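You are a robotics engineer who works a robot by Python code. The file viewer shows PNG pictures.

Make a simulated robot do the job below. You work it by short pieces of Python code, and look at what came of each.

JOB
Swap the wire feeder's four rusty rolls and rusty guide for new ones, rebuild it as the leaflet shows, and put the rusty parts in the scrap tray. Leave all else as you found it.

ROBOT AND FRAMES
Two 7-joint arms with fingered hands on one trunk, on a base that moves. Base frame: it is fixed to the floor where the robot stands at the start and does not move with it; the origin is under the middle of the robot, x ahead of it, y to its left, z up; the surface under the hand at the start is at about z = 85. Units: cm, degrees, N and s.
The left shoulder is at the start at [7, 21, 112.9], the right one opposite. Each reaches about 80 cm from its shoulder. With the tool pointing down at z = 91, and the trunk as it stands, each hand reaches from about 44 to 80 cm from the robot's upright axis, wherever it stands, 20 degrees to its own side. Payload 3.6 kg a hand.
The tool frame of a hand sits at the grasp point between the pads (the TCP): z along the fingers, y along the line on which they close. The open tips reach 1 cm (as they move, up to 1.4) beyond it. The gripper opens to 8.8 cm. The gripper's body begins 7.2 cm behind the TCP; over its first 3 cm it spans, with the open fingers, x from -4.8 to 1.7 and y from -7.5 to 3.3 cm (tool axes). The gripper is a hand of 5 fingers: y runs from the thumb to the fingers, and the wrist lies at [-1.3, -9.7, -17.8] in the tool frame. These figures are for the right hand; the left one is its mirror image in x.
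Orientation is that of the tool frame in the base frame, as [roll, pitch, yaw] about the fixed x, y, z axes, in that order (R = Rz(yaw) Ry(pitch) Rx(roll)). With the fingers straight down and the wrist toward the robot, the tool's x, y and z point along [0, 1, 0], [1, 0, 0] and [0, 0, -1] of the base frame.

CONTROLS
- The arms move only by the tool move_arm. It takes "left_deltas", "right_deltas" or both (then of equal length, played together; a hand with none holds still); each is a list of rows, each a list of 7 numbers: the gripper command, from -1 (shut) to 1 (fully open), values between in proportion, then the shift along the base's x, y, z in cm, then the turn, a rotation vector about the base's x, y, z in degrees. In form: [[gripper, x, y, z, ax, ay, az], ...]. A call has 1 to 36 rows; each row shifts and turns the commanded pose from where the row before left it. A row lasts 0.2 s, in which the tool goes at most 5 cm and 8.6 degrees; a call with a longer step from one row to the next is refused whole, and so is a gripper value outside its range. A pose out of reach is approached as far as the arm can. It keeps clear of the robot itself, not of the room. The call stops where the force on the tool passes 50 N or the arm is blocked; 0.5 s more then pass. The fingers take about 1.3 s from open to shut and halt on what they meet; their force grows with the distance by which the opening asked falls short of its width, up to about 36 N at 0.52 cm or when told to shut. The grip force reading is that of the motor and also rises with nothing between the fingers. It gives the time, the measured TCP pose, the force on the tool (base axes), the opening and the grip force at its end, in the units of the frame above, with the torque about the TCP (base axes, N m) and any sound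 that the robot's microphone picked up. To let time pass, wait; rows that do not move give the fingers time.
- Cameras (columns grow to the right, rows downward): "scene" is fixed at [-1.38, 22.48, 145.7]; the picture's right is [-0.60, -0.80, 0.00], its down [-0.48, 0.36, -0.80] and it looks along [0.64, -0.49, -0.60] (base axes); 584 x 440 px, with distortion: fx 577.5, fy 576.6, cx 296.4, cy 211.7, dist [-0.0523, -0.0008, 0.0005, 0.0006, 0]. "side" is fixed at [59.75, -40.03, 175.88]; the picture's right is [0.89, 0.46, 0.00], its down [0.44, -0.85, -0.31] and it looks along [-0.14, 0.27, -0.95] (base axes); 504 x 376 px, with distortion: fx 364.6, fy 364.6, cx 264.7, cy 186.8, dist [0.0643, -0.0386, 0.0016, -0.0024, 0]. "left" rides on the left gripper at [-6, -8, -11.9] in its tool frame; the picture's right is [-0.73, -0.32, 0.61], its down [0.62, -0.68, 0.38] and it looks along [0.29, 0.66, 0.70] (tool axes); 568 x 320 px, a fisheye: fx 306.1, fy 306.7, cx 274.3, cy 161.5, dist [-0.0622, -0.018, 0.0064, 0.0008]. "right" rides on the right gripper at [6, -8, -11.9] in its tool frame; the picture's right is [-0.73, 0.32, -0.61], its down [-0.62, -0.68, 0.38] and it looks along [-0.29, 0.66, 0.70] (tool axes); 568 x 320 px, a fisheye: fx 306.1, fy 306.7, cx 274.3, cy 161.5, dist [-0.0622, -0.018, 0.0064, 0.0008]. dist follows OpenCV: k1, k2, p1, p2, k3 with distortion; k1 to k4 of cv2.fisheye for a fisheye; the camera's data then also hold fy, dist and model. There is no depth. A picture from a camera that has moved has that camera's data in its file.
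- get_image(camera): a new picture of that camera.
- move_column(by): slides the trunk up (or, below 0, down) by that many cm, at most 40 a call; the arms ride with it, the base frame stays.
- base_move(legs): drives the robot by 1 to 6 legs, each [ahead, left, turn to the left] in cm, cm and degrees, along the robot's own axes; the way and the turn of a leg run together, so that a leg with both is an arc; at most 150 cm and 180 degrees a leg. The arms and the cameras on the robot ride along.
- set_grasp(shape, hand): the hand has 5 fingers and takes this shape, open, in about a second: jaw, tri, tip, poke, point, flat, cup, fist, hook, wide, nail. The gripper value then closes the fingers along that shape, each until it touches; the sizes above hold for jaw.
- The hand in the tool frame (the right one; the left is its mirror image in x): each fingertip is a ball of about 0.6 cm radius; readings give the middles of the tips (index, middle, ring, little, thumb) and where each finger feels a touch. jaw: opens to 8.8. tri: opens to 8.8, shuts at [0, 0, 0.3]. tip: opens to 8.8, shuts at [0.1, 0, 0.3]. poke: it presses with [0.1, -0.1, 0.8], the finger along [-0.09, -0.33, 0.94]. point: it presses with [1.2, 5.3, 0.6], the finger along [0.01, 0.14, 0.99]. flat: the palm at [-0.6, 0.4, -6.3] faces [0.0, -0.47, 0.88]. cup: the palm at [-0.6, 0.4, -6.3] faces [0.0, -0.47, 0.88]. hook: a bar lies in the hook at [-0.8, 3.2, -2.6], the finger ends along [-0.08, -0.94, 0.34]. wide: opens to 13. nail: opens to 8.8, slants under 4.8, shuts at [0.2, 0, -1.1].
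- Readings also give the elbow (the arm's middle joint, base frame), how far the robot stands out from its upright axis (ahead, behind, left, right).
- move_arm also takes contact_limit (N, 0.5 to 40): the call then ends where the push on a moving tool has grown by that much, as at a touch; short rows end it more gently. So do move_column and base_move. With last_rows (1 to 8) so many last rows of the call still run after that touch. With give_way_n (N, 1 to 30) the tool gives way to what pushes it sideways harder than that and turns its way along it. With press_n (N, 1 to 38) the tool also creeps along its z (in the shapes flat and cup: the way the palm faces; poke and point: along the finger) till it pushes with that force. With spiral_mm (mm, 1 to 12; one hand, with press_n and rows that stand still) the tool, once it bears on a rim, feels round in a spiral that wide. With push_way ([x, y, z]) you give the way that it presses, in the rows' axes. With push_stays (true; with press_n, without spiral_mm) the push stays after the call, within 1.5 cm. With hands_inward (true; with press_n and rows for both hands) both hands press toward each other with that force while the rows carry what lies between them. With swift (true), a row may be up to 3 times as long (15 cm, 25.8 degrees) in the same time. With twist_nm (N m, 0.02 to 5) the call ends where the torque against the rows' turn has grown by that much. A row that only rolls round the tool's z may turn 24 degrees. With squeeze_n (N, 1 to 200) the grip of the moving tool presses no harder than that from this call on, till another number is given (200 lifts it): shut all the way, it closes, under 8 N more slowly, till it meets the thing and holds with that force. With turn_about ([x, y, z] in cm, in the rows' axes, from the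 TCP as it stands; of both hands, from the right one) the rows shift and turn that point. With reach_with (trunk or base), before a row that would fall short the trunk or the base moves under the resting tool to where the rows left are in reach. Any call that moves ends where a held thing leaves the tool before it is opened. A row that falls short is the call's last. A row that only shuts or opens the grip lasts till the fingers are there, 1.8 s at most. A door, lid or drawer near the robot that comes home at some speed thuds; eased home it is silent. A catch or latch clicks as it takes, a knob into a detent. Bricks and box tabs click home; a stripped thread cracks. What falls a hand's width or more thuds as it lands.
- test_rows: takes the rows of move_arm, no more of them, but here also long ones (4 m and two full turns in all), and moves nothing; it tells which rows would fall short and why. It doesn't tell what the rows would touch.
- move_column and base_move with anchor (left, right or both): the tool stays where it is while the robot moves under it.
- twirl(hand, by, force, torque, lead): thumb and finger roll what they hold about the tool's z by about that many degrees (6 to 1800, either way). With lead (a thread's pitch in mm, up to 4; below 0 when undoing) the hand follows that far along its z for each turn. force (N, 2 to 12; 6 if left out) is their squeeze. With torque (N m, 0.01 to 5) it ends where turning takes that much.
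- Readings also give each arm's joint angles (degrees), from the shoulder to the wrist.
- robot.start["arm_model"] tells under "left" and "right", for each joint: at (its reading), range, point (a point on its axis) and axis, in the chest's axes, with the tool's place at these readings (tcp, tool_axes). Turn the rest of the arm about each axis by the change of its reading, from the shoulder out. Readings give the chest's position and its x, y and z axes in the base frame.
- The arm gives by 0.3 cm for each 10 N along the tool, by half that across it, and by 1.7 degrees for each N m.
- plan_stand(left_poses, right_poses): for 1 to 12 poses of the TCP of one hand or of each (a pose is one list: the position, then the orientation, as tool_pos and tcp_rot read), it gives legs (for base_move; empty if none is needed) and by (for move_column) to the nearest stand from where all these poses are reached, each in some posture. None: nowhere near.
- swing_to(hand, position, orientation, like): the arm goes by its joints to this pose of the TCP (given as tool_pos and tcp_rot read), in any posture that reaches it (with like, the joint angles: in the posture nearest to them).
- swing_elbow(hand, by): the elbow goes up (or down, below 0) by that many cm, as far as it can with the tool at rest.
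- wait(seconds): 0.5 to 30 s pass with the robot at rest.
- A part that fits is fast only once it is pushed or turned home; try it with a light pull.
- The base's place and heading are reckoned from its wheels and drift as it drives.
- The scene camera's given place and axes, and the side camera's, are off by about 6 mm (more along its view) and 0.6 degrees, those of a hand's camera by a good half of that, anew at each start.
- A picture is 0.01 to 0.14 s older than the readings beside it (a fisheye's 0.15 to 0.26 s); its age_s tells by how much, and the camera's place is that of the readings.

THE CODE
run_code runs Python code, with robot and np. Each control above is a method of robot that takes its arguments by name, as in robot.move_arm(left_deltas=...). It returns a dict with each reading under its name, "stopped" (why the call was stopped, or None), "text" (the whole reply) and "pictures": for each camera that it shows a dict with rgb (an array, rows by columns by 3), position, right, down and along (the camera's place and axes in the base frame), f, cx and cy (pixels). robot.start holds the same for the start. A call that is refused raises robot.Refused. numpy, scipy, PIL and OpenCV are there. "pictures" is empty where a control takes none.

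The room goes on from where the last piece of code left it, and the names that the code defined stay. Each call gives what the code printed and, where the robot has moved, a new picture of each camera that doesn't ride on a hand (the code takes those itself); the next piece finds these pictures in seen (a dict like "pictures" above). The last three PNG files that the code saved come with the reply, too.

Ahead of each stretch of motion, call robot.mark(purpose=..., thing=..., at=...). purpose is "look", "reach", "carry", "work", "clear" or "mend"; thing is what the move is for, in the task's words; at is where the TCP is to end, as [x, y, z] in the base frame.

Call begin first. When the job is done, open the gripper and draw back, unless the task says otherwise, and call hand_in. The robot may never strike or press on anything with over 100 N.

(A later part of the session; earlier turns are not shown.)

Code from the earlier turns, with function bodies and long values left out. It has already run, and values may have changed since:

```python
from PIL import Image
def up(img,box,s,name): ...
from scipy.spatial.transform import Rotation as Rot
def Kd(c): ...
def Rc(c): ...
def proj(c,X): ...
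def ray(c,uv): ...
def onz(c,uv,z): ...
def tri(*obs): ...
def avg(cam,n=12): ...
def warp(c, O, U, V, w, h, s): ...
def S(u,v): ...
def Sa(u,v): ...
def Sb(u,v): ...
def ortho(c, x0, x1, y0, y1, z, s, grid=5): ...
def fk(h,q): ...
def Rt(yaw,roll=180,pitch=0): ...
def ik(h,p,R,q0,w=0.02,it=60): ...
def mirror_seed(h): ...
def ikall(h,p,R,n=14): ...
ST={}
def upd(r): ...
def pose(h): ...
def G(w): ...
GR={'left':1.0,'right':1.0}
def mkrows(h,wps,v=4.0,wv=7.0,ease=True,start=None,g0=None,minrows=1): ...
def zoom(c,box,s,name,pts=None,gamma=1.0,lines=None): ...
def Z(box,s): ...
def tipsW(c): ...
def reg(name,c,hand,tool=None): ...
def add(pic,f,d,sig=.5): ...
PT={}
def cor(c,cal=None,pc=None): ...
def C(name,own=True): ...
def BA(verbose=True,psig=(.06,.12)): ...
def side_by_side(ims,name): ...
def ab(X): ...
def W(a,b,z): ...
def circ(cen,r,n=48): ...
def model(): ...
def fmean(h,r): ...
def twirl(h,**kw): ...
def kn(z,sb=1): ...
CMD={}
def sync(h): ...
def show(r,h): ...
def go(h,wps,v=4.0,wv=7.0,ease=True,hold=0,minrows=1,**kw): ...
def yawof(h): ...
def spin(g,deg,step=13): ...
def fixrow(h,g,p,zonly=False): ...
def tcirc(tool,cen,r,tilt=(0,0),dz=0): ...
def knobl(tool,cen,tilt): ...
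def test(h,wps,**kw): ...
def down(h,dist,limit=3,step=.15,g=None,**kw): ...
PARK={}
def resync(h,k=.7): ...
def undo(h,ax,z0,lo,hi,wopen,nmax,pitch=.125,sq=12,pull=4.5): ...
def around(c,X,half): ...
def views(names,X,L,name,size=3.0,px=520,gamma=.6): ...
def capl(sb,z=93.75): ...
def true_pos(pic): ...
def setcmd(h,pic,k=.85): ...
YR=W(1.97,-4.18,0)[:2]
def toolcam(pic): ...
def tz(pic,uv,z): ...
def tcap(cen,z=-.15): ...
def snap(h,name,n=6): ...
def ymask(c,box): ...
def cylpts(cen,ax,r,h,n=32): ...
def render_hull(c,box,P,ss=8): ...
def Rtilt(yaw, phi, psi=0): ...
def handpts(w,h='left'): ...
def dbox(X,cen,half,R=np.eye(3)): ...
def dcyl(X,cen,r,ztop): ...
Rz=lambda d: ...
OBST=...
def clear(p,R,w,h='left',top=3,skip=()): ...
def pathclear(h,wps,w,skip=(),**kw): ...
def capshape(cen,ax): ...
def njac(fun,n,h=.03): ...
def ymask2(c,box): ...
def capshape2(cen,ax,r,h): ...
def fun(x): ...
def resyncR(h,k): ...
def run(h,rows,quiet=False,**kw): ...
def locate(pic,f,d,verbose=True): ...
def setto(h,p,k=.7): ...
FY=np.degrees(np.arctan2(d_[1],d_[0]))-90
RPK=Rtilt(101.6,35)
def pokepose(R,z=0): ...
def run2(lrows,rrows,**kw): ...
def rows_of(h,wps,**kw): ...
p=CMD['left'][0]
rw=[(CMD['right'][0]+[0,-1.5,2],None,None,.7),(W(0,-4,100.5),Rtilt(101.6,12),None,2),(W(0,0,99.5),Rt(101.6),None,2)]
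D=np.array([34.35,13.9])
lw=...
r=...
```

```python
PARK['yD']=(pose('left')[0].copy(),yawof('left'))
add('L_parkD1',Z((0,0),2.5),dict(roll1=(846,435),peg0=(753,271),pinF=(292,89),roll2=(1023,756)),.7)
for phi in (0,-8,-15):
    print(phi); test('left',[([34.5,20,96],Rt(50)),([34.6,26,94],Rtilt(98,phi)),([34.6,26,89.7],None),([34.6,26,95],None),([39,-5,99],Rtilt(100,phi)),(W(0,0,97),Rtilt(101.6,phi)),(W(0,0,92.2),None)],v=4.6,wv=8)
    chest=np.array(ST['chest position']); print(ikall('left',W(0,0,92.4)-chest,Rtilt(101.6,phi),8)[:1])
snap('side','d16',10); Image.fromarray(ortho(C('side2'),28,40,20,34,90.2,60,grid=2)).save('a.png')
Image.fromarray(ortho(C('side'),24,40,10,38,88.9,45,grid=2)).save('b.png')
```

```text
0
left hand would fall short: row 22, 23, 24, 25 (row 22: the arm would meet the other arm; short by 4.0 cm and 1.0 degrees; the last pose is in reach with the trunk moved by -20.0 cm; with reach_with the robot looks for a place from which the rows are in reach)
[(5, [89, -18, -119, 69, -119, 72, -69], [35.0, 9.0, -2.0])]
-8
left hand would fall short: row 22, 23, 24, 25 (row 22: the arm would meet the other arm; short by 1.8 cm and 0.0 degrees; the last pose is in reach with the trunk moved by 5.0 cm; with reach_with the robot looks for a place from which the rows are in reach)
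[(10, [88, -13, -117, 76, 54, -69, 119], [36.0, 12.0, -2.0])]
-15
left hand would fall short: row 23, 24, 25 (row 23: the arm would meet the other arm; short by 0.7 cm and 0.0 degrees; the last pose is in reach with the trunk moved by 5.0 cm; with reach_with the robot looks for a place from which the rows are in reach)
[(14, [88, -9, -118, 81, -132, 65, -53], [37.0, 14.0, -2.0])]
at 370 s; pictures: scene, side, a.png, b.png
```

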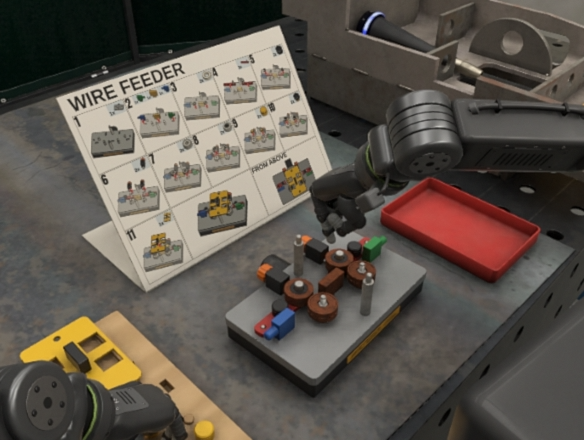

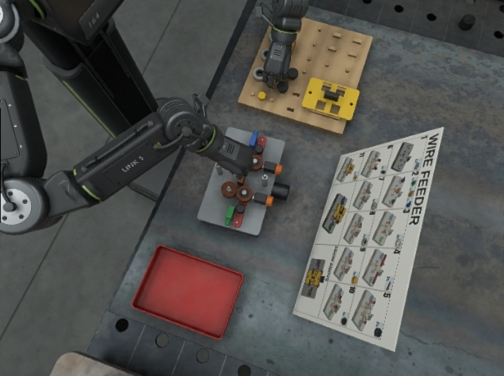

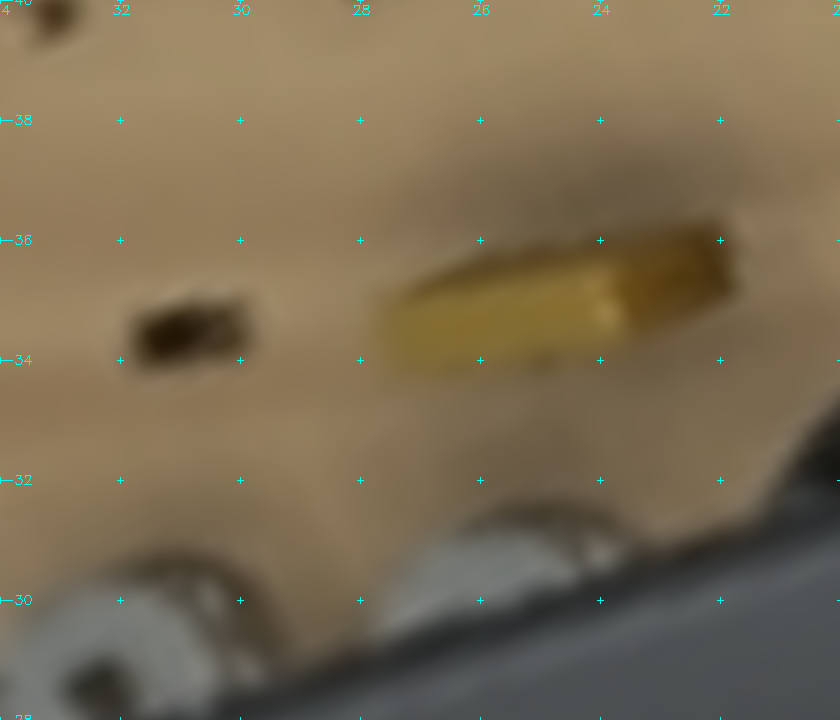

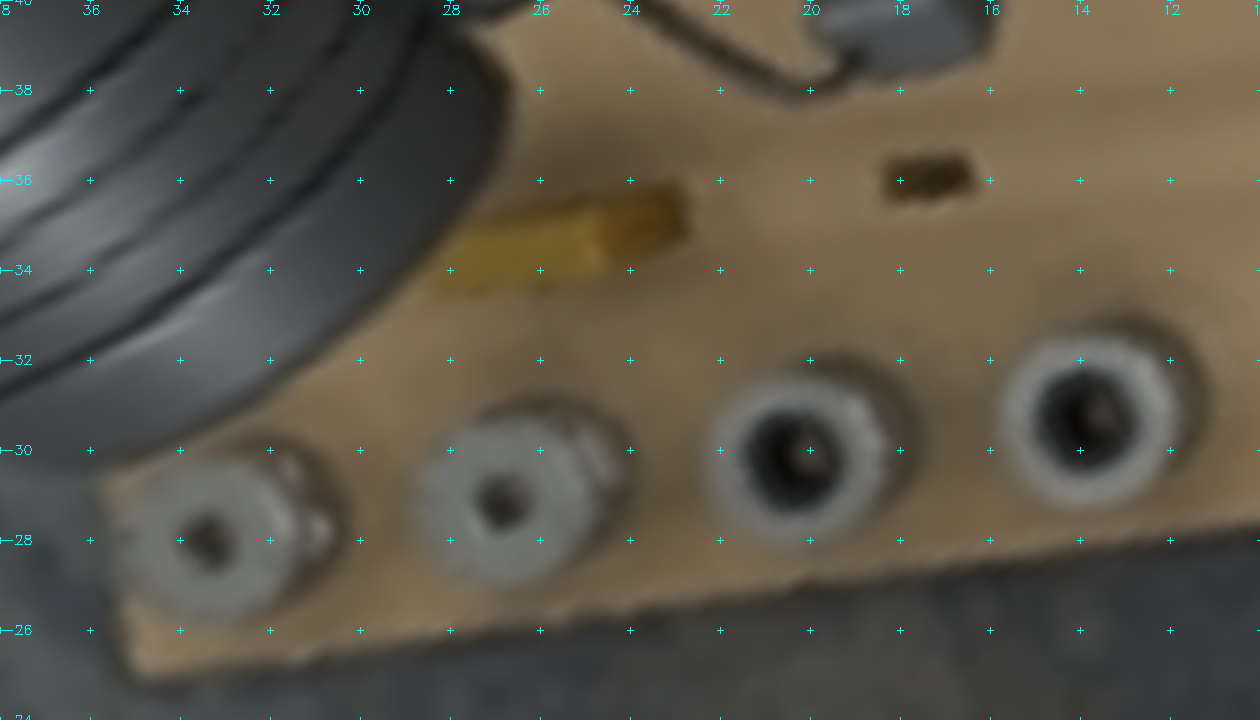

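```python
robot.mark(purpose='clear',thing='right yellow cap',at=[34.3,13.9,92])
r=run('left',[[G(3.1),0,0,0,0,0,0]],quiet=True)
snap('left','L_parkD2')
p=CMD['left'][0]
RG=Rtilt(98.2,-10)
robot.mark(purpose='reach',thing='new guide',at=[34.8,25.6,89.8])
lw=[(p+[0,0,3.2],None,None,2),([34.5,19,94.5],Rtilt(55,-5)),([34.7,26.3,94.2],RG,G(3.0))]
pathclear('left',lw,3.1)
r=go('left',lw)
robot.mark(purpose='reach',thing='rusty guide',at=W(0,0,92.3).round(1).tolist())
r=upd(robot.set_grasp(shape='tri',hand='right')); GR['right']=1
snap('left','L_g94'); zoom(C('L_g94'),(150,60,568,320),3.6,'a.png',gamma=.7)
snap('right','R16'); zoom(C('R16'),(60,80,360,320),5,'b.png',gamma=.7,pts=[PT[k] for k in ['studL','studR','pinN','pinF','gRn','gRf','gLn','gLf','axL']])
```

```text
clearance [(1.1, 'board', 0, 0), (1.7, 'kA', 0, 1), (1.9, 'kA', 0, 2)] rows 16
t 375.4 stop None pos [34.93, 26.33, 94.26] rot [-179.8, 9.7, 98.2] F [0.5, -0.1, 0.3] T [0.0, -0.02, 0.02] w 3.01 ff 0.1 q [60, 77, -87, 129, 33, -54, 82]
at 378 s; pictures: scene, side, a.png, b.png
```

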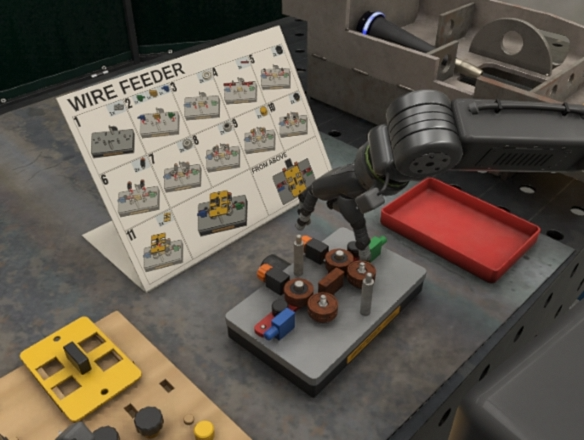

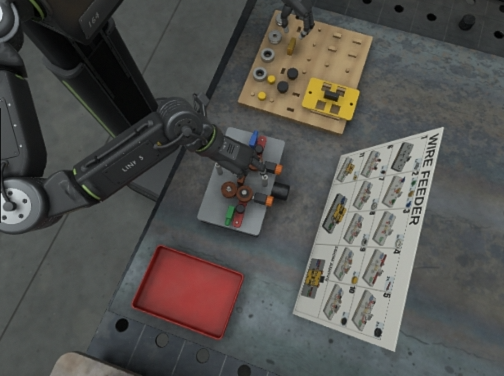

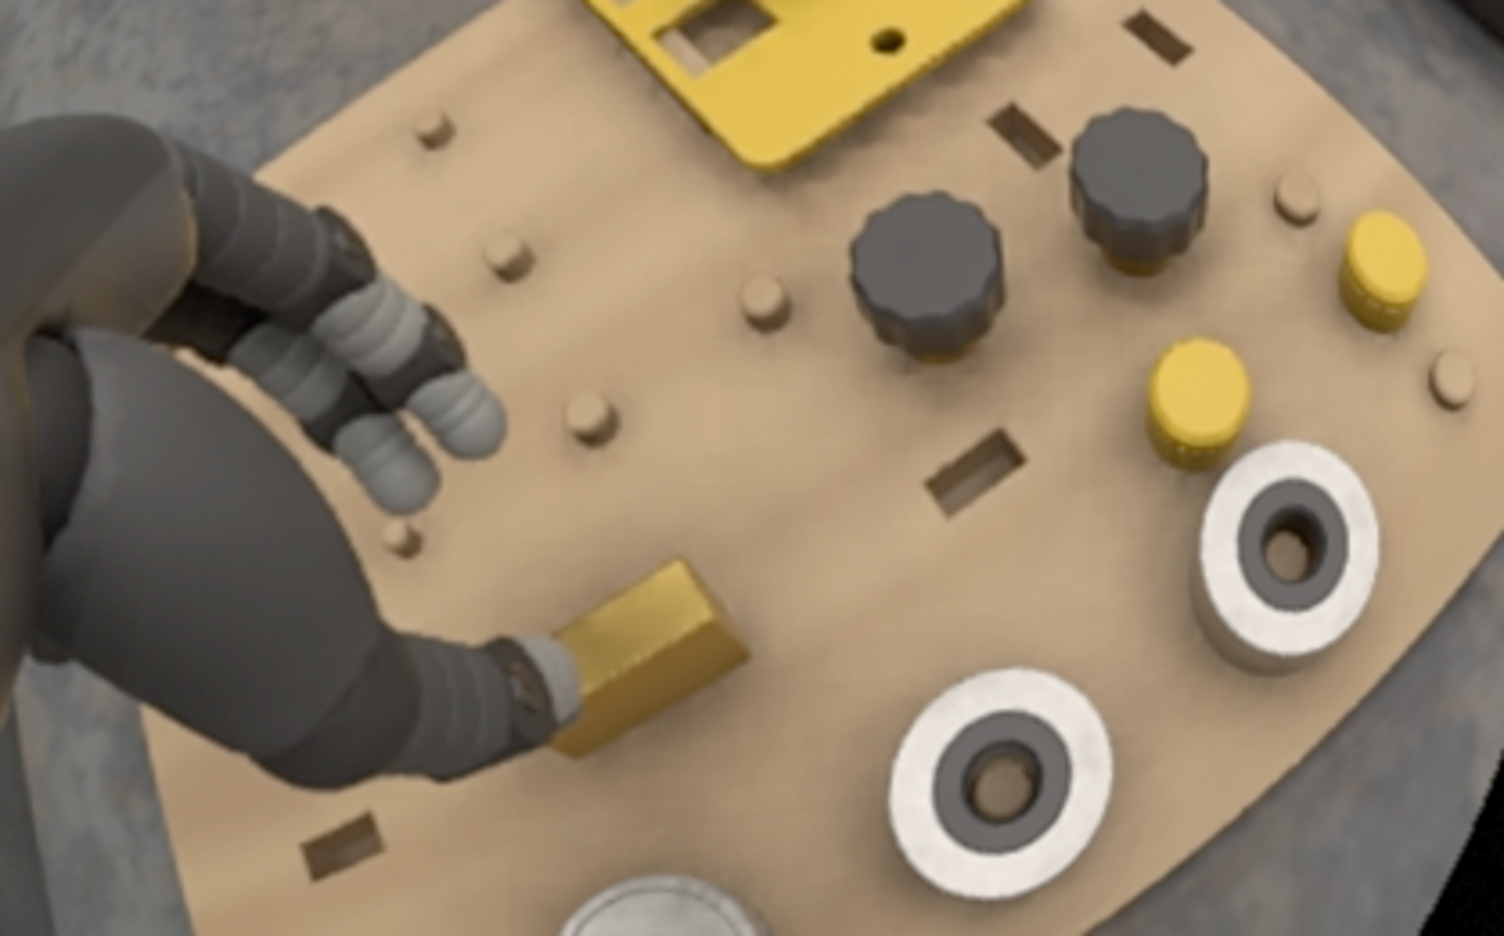

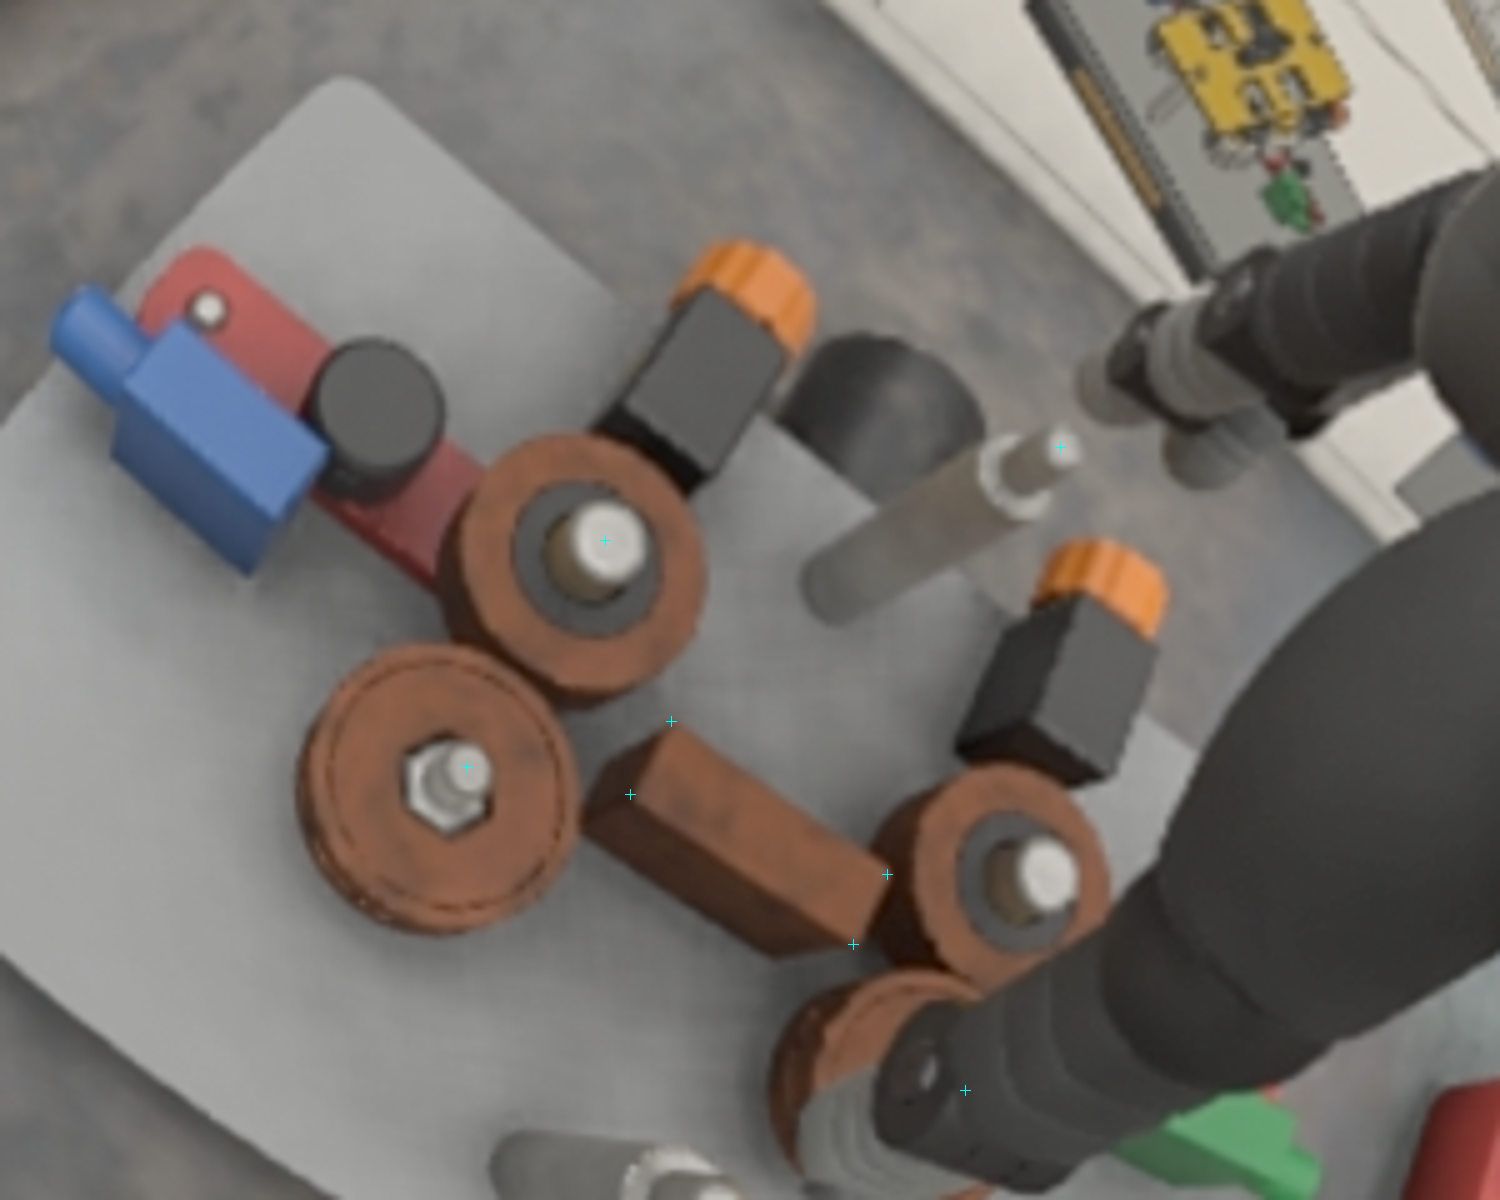

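```python
d=dict(axL=(609,541),axR=(1047,874),studL=(467,769),pinF=(1064,445),gLf=(674,722),gLn=(631,795),gRf=(889,876),gRn=(853,943),apL=(208,308),akL=(377,407),tLni=(728,436),tLno=(622,398),tRni=(1034,724),tRno=(1110,779))
for k in ['tLni','tLno','tRni','tRno']: d.pop(k)
add('R16',Z((60,80),5),d)
add('L_g94',Z((150,60),3.6),dict(sl1=(1157,37),sl2=(1024,137),sl3=(975,474),peg1=(1296,194),peg0=(1454,374),roll1=(1292,545),roll2=(1002,783),kBp=(927,256),kAp=(1139,168),cCp=(1386,255),cDp=(1200,391),ngRf=(680,557),ngRn=(718,616)),.6)
d.pop('axR'); setto('right',locate('R16',Z((60,80),5),d))
g=G(2.8); tgt=W(0,0,92.3)
rows=[[g,0,0,-.3,0,0,0]]*4; st=(CMD['right'][0]+[0,0,-1.2],CMD['right'][1])
rows+=mkrows('right',[([*tgt[:2],95],Rt(FY+90),g),(tgt,Rt(FY+90),g)],v=1.8,start=st,g0=g)
r=run('right',rows)
r=run('right',[[-1,0,0,0,0,0,0]],squeeze_n=22); print(r['right_fingertips'],r.get('right_touch'))
snap('right','R17')
robot.mark(purpose='work',thing='rusty guide, pull it out of its slot',at=W(0,0,95).round(1).tolist())
r=run('right',[[-1,0,0,.25,0,0,0]]*8,contact_limit=18); print(r['right_fingertips'],r.get('right_touch'))
snap('right','R18'); snap('scene','s18')
side_by_side([zoom(C(n),(170,130,350,300),4.2,None,gamma=.7) for n in ['R17','R18']],'a.png')
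zoom(C('s18'),(275,225,385,330),9,'b.png',gamma=.7)
```

```text
located [ 41.35 -15.74  99.53] off [ 0.01  0.09 -0.02 -0.    0.02  0.02] res 0.27 cmd [ 41.27 -15.89  99.5 ]
t 382.0 stop None pos [41.04, -16.1, 92.64] rot [179.9, -0.2, 101.5] F [0.7, 0.2, -0.7] T [0.02, 0.03, 0.03] w 2.9 ff 0.0 q [50, 51, -69, 115, 34, -66, 55]
t 383.9 stop None pos [41.07, -16.12, 92.62] rot [179.9, -0.2, 101.5] F [0.54, 0.07, 0.24] T [0.04, 0.0, 0.02] w 0.88 ff 21.8 q [50, 51, -69, 115, 34, -66, 55]
[[0.7, 0.99, 0.32], [-0.61, 0.98, 0.28], [-2.1, -0.6, -5.08], [-2.99, -0.57, -5.58], [0.05, -1.09, 0.19]] [[0.72, 0.64, 0.33], [-0.6, 0.65, 0.31], None, None, [0.13, -0.68, 0.16]]
t 386.2 stop None pos [41.13, -15.88, 94.35] rot [179.9, -0.1, 101.5] F [0.8, -0.9, -1.1] T [0.03, -0.04, 0.0] w 0.88 ff 21.9 q [52, 51, -68, 117, 36, -68, 54]
[[0.43, 1.09, 0.4], [-0.88, 0.94, 0.27], [-2.08, -0.41, -5.54], [-3.15, -0.54, -5.93], [0.29, -1.02, 0.26]] [[0.63, 0.81, 0.43], [-0.81, 0.5, 0.17], None, None, [0.24, -0.71, 0.16]]
at 386 s; pictures: scene, side, a.png, b.png
```

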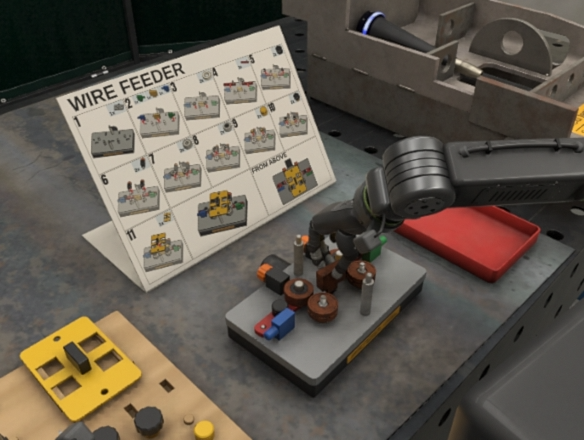

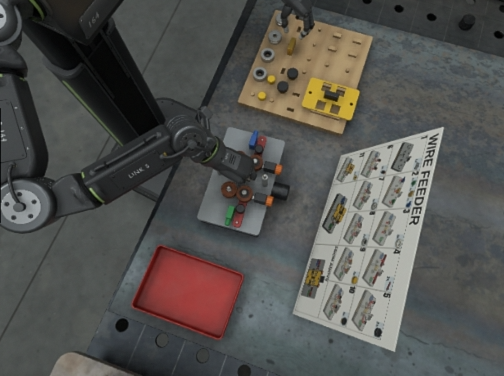

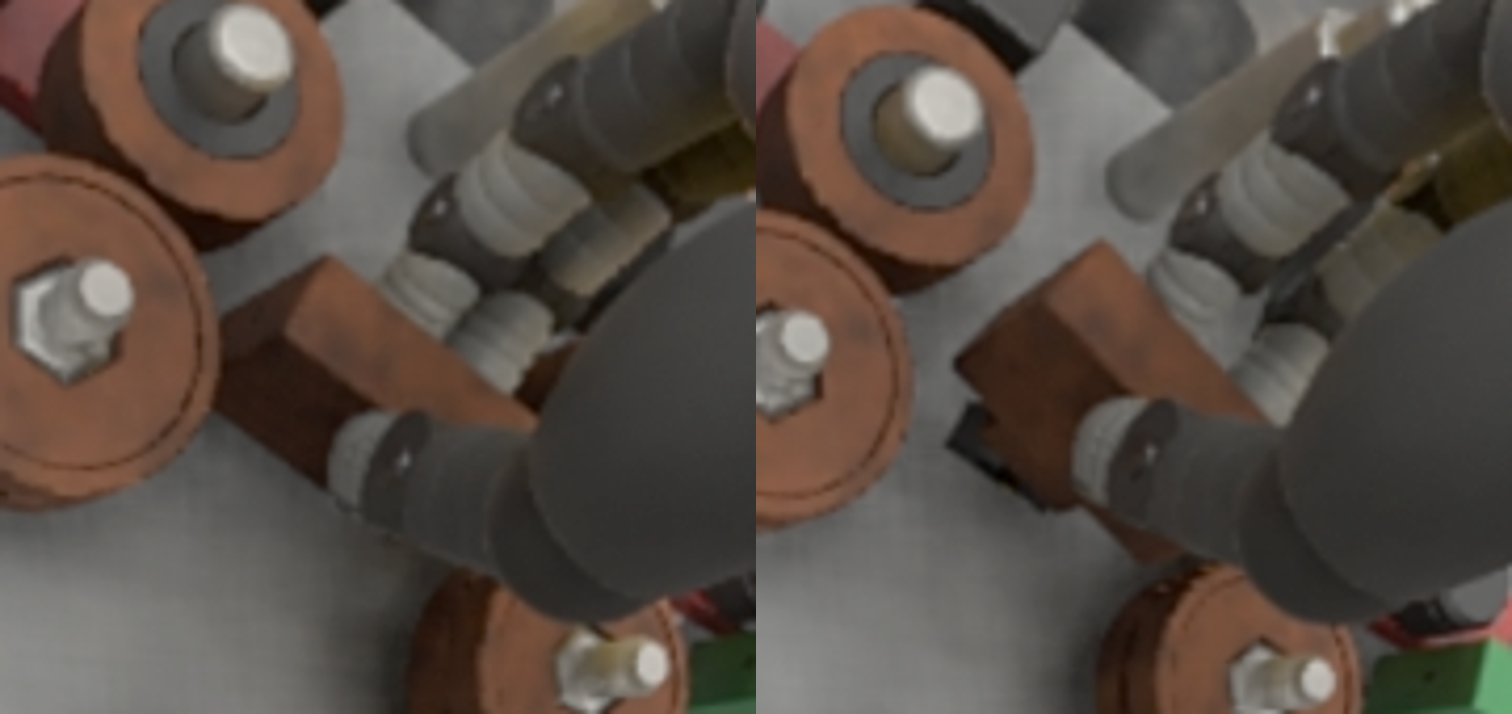

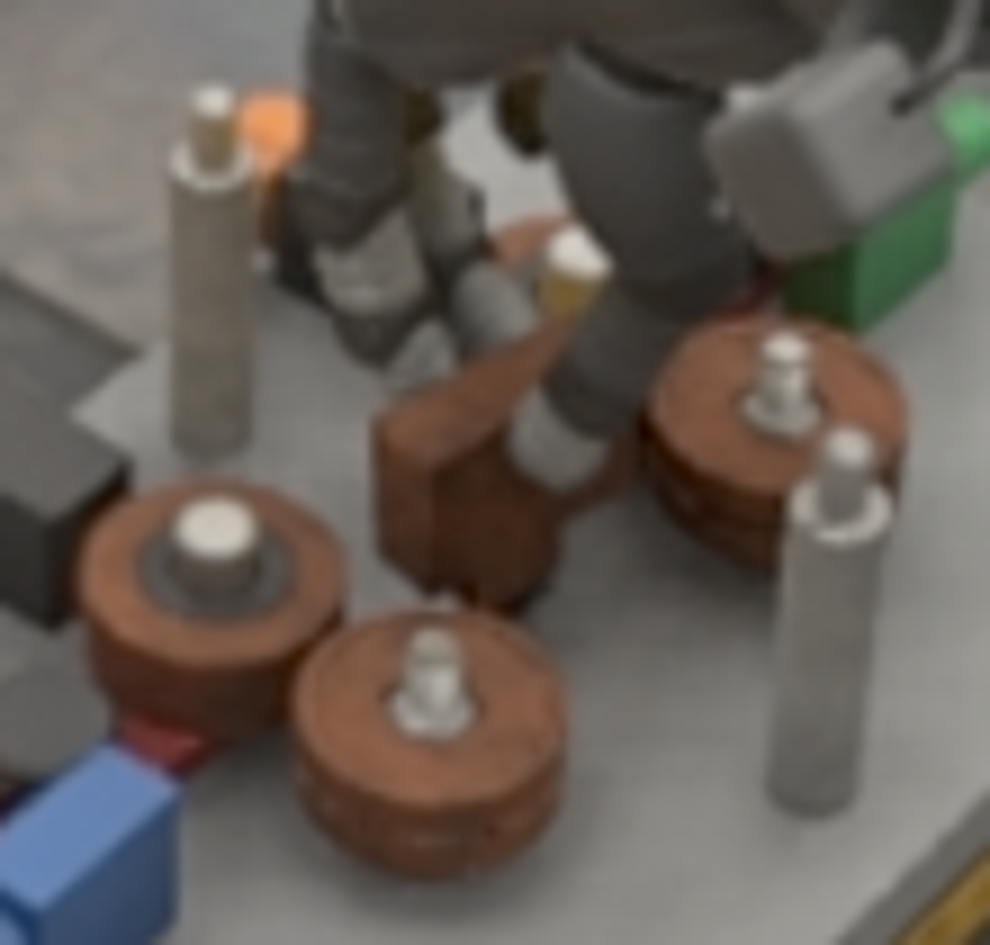

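```python
tc=np.mean([onz(C('side3'),uv,88.0) for uv in [(158,245),(244,274),(227,340),(132,305)]],0); print(tc, [onz(C('side3'),uv,88.0).round(1) for uv in [(158,245),(244,274),(227,340),(132,305)]])
def TR_(u,v,z): t=np.radians(8); return np.array([tc[0]+u*np.cos(t)-v*np.sin(t),tc[1]+u*np.sin(t)+v*np.cos(t),z])
robot.mark(purpose='carry',thing='rusty guide, to the scrap tray',at=TR_(6.5,2.5,89.8).round(1).tolist())
p=CMD['right'][0]
wp=[(p+[0,0,4.6],None,None,1.6),([43.5,-26,99.5],Rt(101)),(TR_(6.2,3,96),Rt(99)),(TR_(6.5,2.5,90.8),Rt(98),None,2.5)]
test('right',wp+[(TR_(6.5,2.5,89),None)])
r=go('right',wp,v=3.5,squeeze_n=9)
if not r['stopped']: r=down('right',1.8,3,step=.2)
snap('right','R19'); zoom(C('R19'),(0,0,568,320),2.5,'a.png',gamma=.8)
snap('scene','s19'); zoom(C('s19'),(275,225,385,330),10,'b.png',gamma=.7)
```

```text
[ 43.04074264 -44.79636341  88.        ] [array([ 30.9, -39.4,  88. ]), array([ 52.4, -36.1,  88. ]), array([ 55.7, -50.2,  88. ]), array([ 33.1, -53.4,  88. ])]
every row is in reach
t 389.7 stop None pos [49.34, -41.37, 90.74] rot [179.8, 0.0, 98.1] F [0.7, 0.8, -1.2] T [0.0, 0.0, 0.01] w 1.04 ff 9.2 q [51, 63, -64, 77, 72, -40, 6]
t 391.9 stop stopped in row 9 (right hand): the force on the tool changed by as muc pos [49.21, -41.56, 89.67] rot [179.7, 0.0, 98.1] F [-0.4, 0.4, 0.9] T [-0.01, 0.0, 0.02] w 1.11 ff 8.8 q [50, 62, -64, 76, 72, -39, 5]
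at 392 s; pictures: scene, side, a.png, b.png
```

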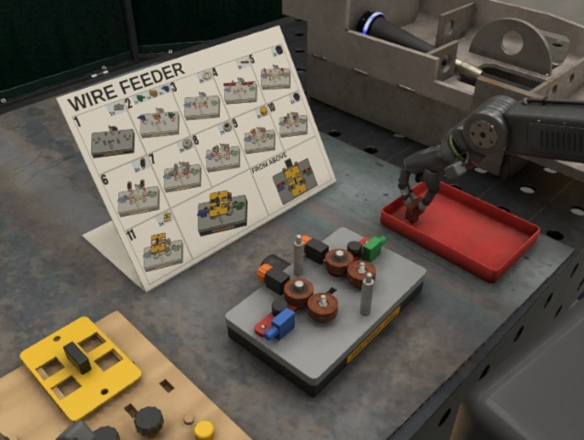

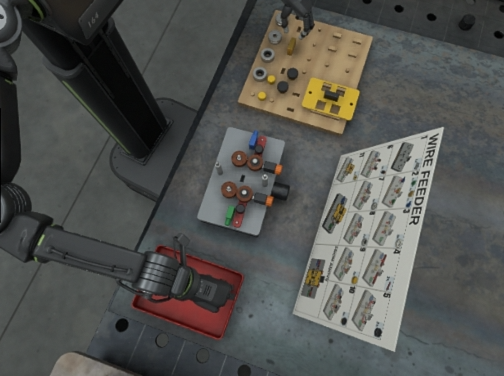

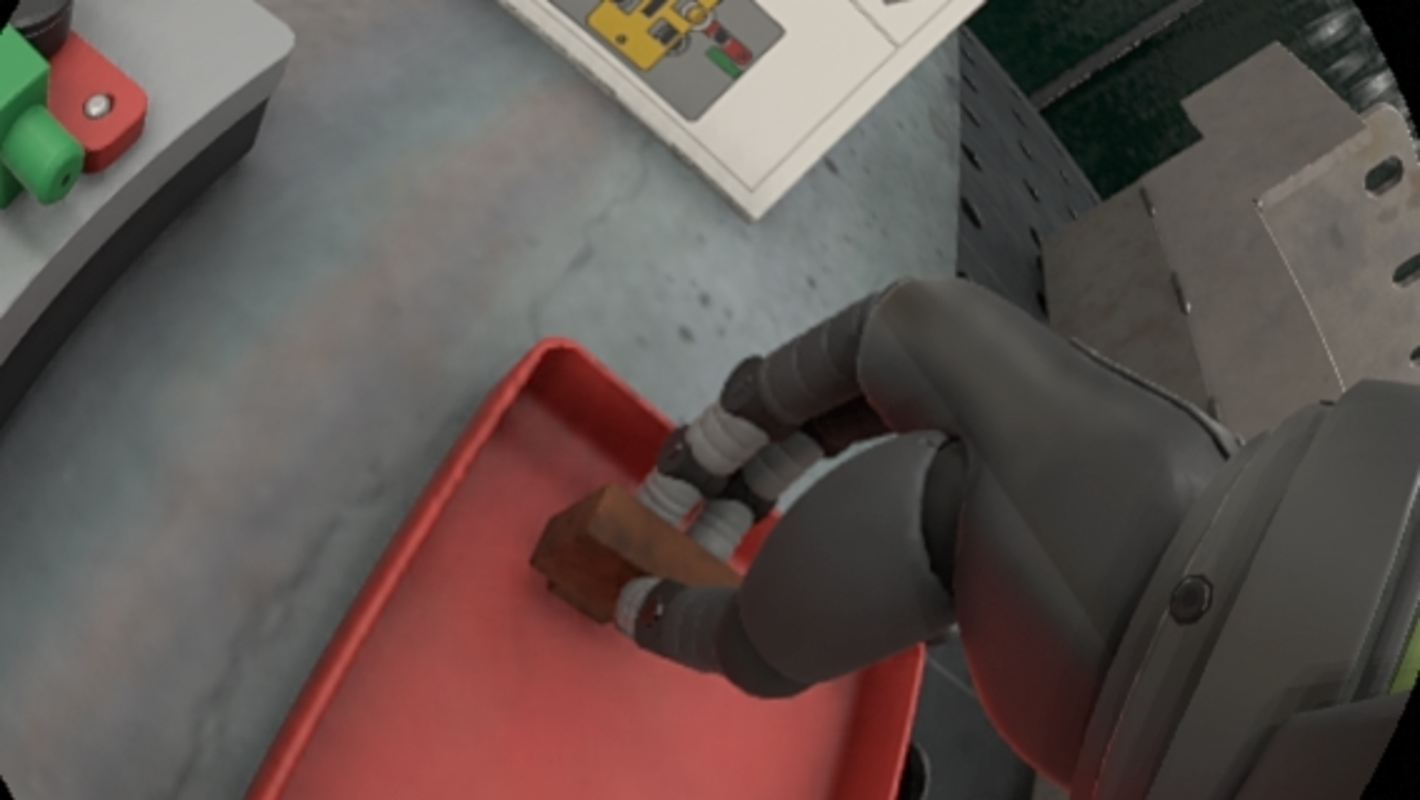

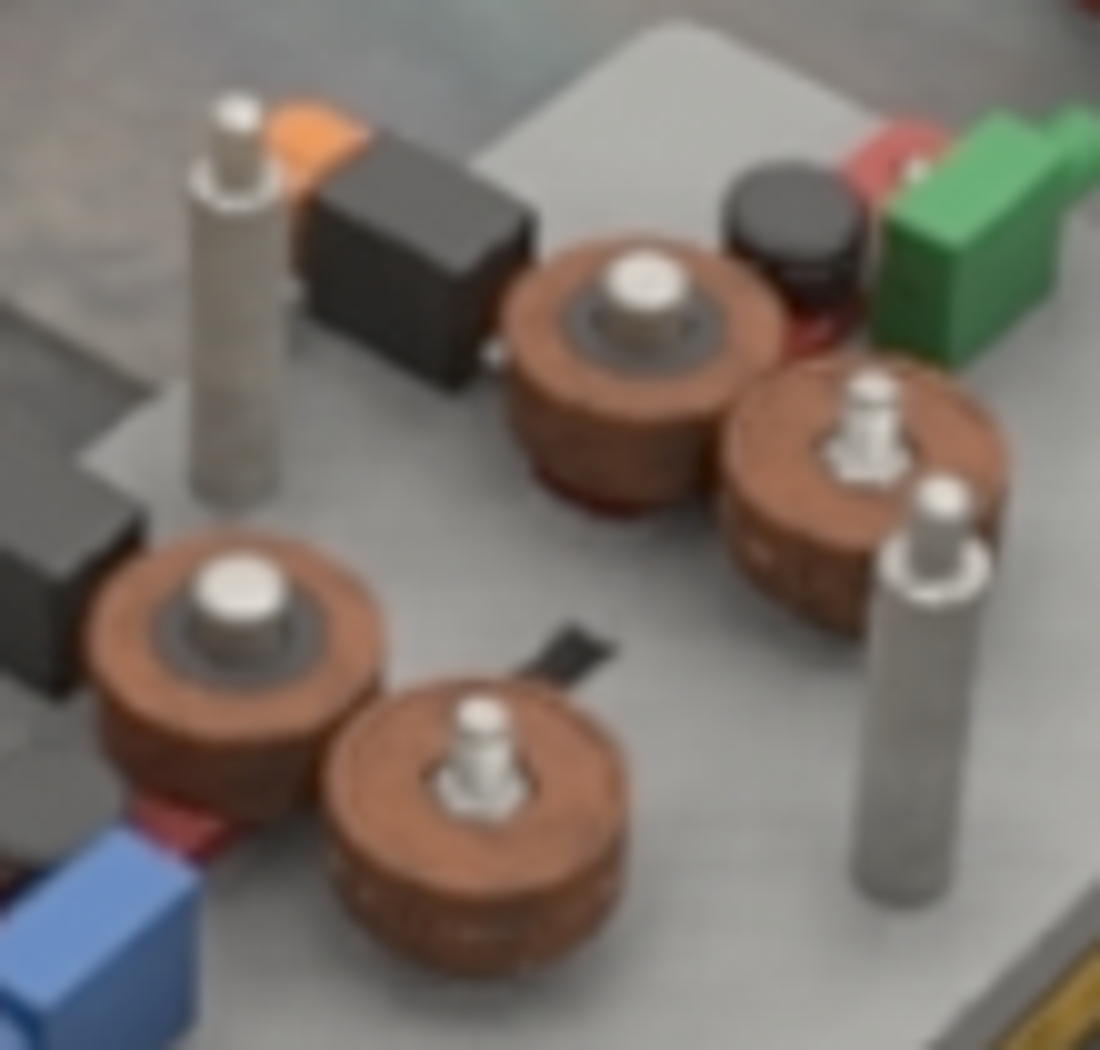

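```python
def YW(yt): return yt+90+FY     # tool yaw for a finger direction yt in the feeder's frame
def rolll(a,b,zt=92.42): return [circ(W(a,b,zt),1.98),circ(W(a,b,zt-1.9),1.98)]
FEAT=['studL','studR','pinN','pinF','axL','apL','apR','akL','akR','Gfi','Gni']
robot.mark(purpose='clear',thing='rusty guide',at=TR_(6.5,2.5,94).round(1).tolist())
r=run('right',[[G(5.2),0,0,0,0,0,0]],quiet=True)
p=CMD['right'][0]
robot.mark(purpose='reach',thing='right rusty drive roll',at=W(-2,-4.2,91.9).round(1).tolist())
wp=[(p+[0,0,3],None,None,2),([44,-30,97.5],Rt(140)),(W(-2,-4.6,96.8),Rt(YW(76))),(W(-2,-4.2,95.5),Rt(YW(78)),None,2)]
test('right',wp+[(W(-2,-4.2,91.9),None)]); pathclear('right',wp,5.2,skip=['fparts'])
r=go('right',wp)
snap('right','R20'); zoom(C('R20'),(60,80,360,320),5,'a.png',gamma=.7,pts=[PT[k] for k in FEAT],lines=rolll(-2,-4.2))
```

```text
every row is in reach
clearance [(2.9, 'postN', 7, 14), (3.1, 'postN', 4, 13), (4.2, 'postN', 4, 12)] rows 15
t 397.4 stop None pos [40.17, -20.22, 95.54] rot [-179.9, -0.2, 179.4] F [-0.5, 0.3, -0.2] T [0.0, 0.02, -0.01] w 5.18 ff 0.0 q [55, 53, -62, 92, 102, -70, -61]
at 397 s; pictures: scene, side, a.png
```

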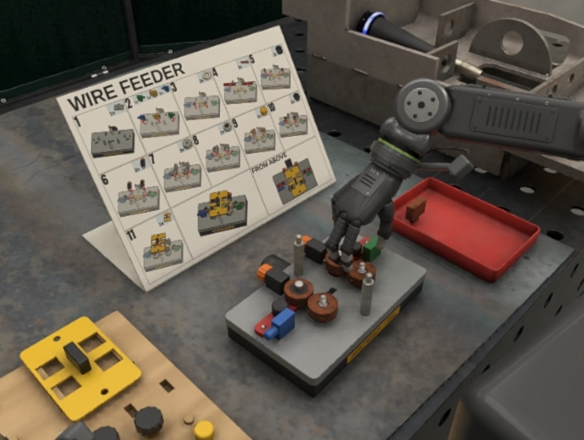

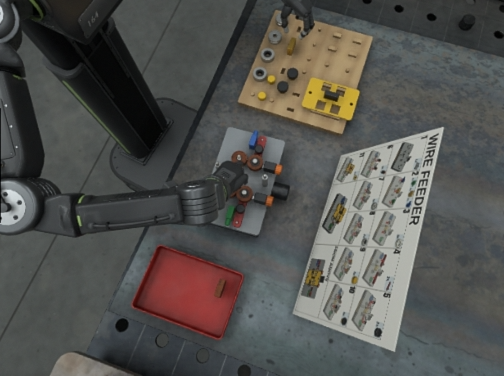

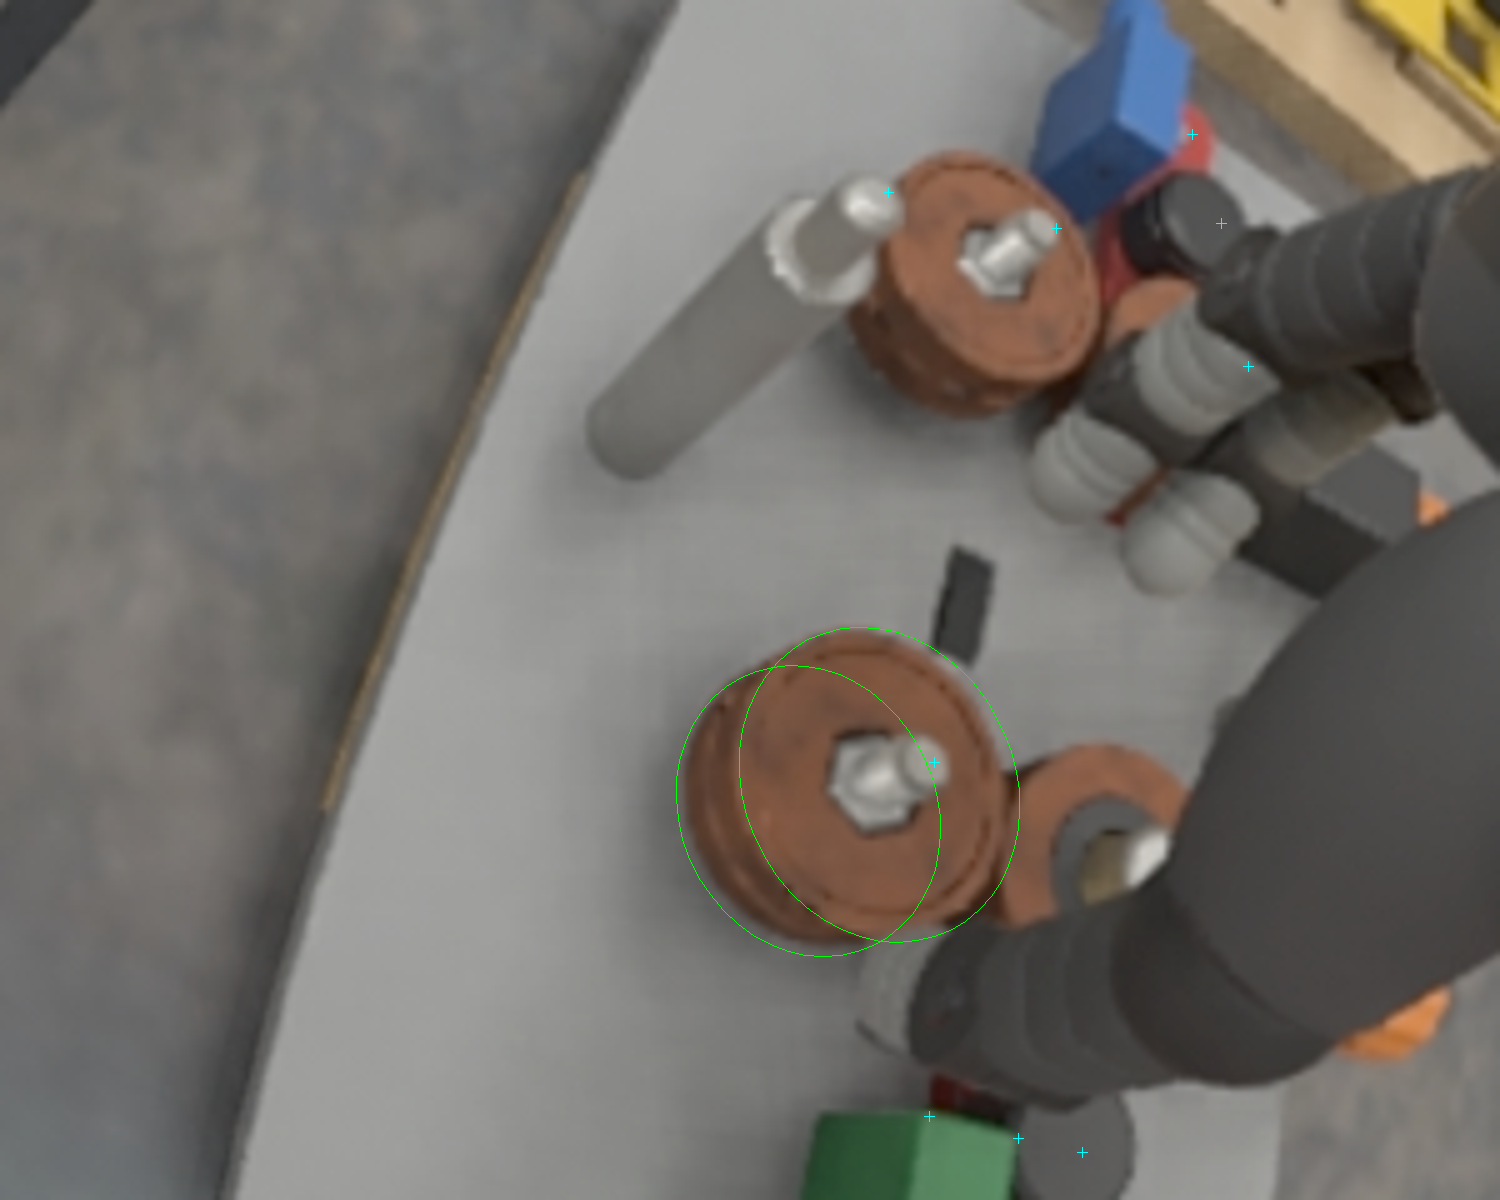

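```python
d=dict(pinN=(871,201),studL=(1039,229),studR=(924,760),Gni=(921,1110),Gfi=(1015,1130),akL=(1204,216))
add('R20',Z((60,80),5),d); setto('right',locate('R20',Z((60,80),5),d))
def pick(h,tgt,sq,name,v=1.2,lim=6):
    r=go(h,[(tgt,None)],v=v,contact_limit=lim)
    if r['stopped']: return r
    r=run(h,[[-1,0,0,0,0,0,0]],squeeze_n=sq); print(r[h+'_fingertips'],r.get(h+'_touch')); snap(h,name); return r
r=pick('right',W(-2,-4.2,91.9),10,'R21')
robot.mark(purpose='carry',thing='right rusty drive roll, to the scrap tray',at=TR_(-5,2.5,87.2).round(1).tolist())
if not r['stopped']:
    r=run('right',[[-1,0,0,.3,0,0,0]]*3+[[-1,0,0,.5,0,0,0]]*6,contact_limit=10); print(r['right_fingertips'],r.get('right_touch'))
snap('right','R22'); snap('scene','s22')
side_by_side([zoom(C(n),(160,130,350,300),4,None,gamma=.7) for n in ['R21','R22']],'a.png')
zoom(C('s22'),(275,225,385,330),9,'b.png',gamma=.7)
```

```text
located [ 40.19 -20.33  95.71] off [ 0.02 -0.11  0.17  0.08  0.09 -0.41] res 0.68 cmd [ 40.14 -20.38  95.51]
t 399.6 stop None pos [40.04, -20.41, 91.8] rot [-179.9, -0.4, 179.4] F [0.1, 0.5, -0.2] T [0.03, 0.0, 0.0] w 5.18 ff 0.1 q [52, 52, -62, 89, 100, -67, -65]
t 401.1 stop None pos [40.08, -20.4, 91.8] rot [-179.9, -0.4, 179.4] F [0.0, 0.68, 0.04] T [0.04, -0.02, 0.0] w 3.26 ff 9.8 q [52, 51, -62, 89, 100, -67, -65]
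[[0.72, 2.12, 0.28], [-0.74, 2.17, 0.33], [-2.07, -0.62, -5.02], [-3.04, -0.75, -5.39], [-0.01, -2.27, 0.19]] [[0.65, 1.82, 0.28], [-0.69, 1.76, 0.3], None, None, [0.03, -1.93, 0.17]]
t 403.5 stop None pos [40.12, -20.4, 95.69] rot [-179.9, -0.4, 179.4] F [-0.4, 0.0, -0.9] T [0.02, -0.04, -0.01] w 3.17 ff 9.8 q [56, 54, -63, 92, 103, -70, -61]
[[0.72, 2.12, 0.28], [-0.74, 2.17, 0.33], [-2.07, -0.55, -5.45], [-2.92, -0.55, -5.83], [-0.01, -2.27, 0.19]] [[0.6, 1.66, 0.33], [-0.72, 1.78, 0.29], None, None, [0.01, -1.86, 0.18]]
at 404 s; pictures: scene, side, a.png, b.png
```

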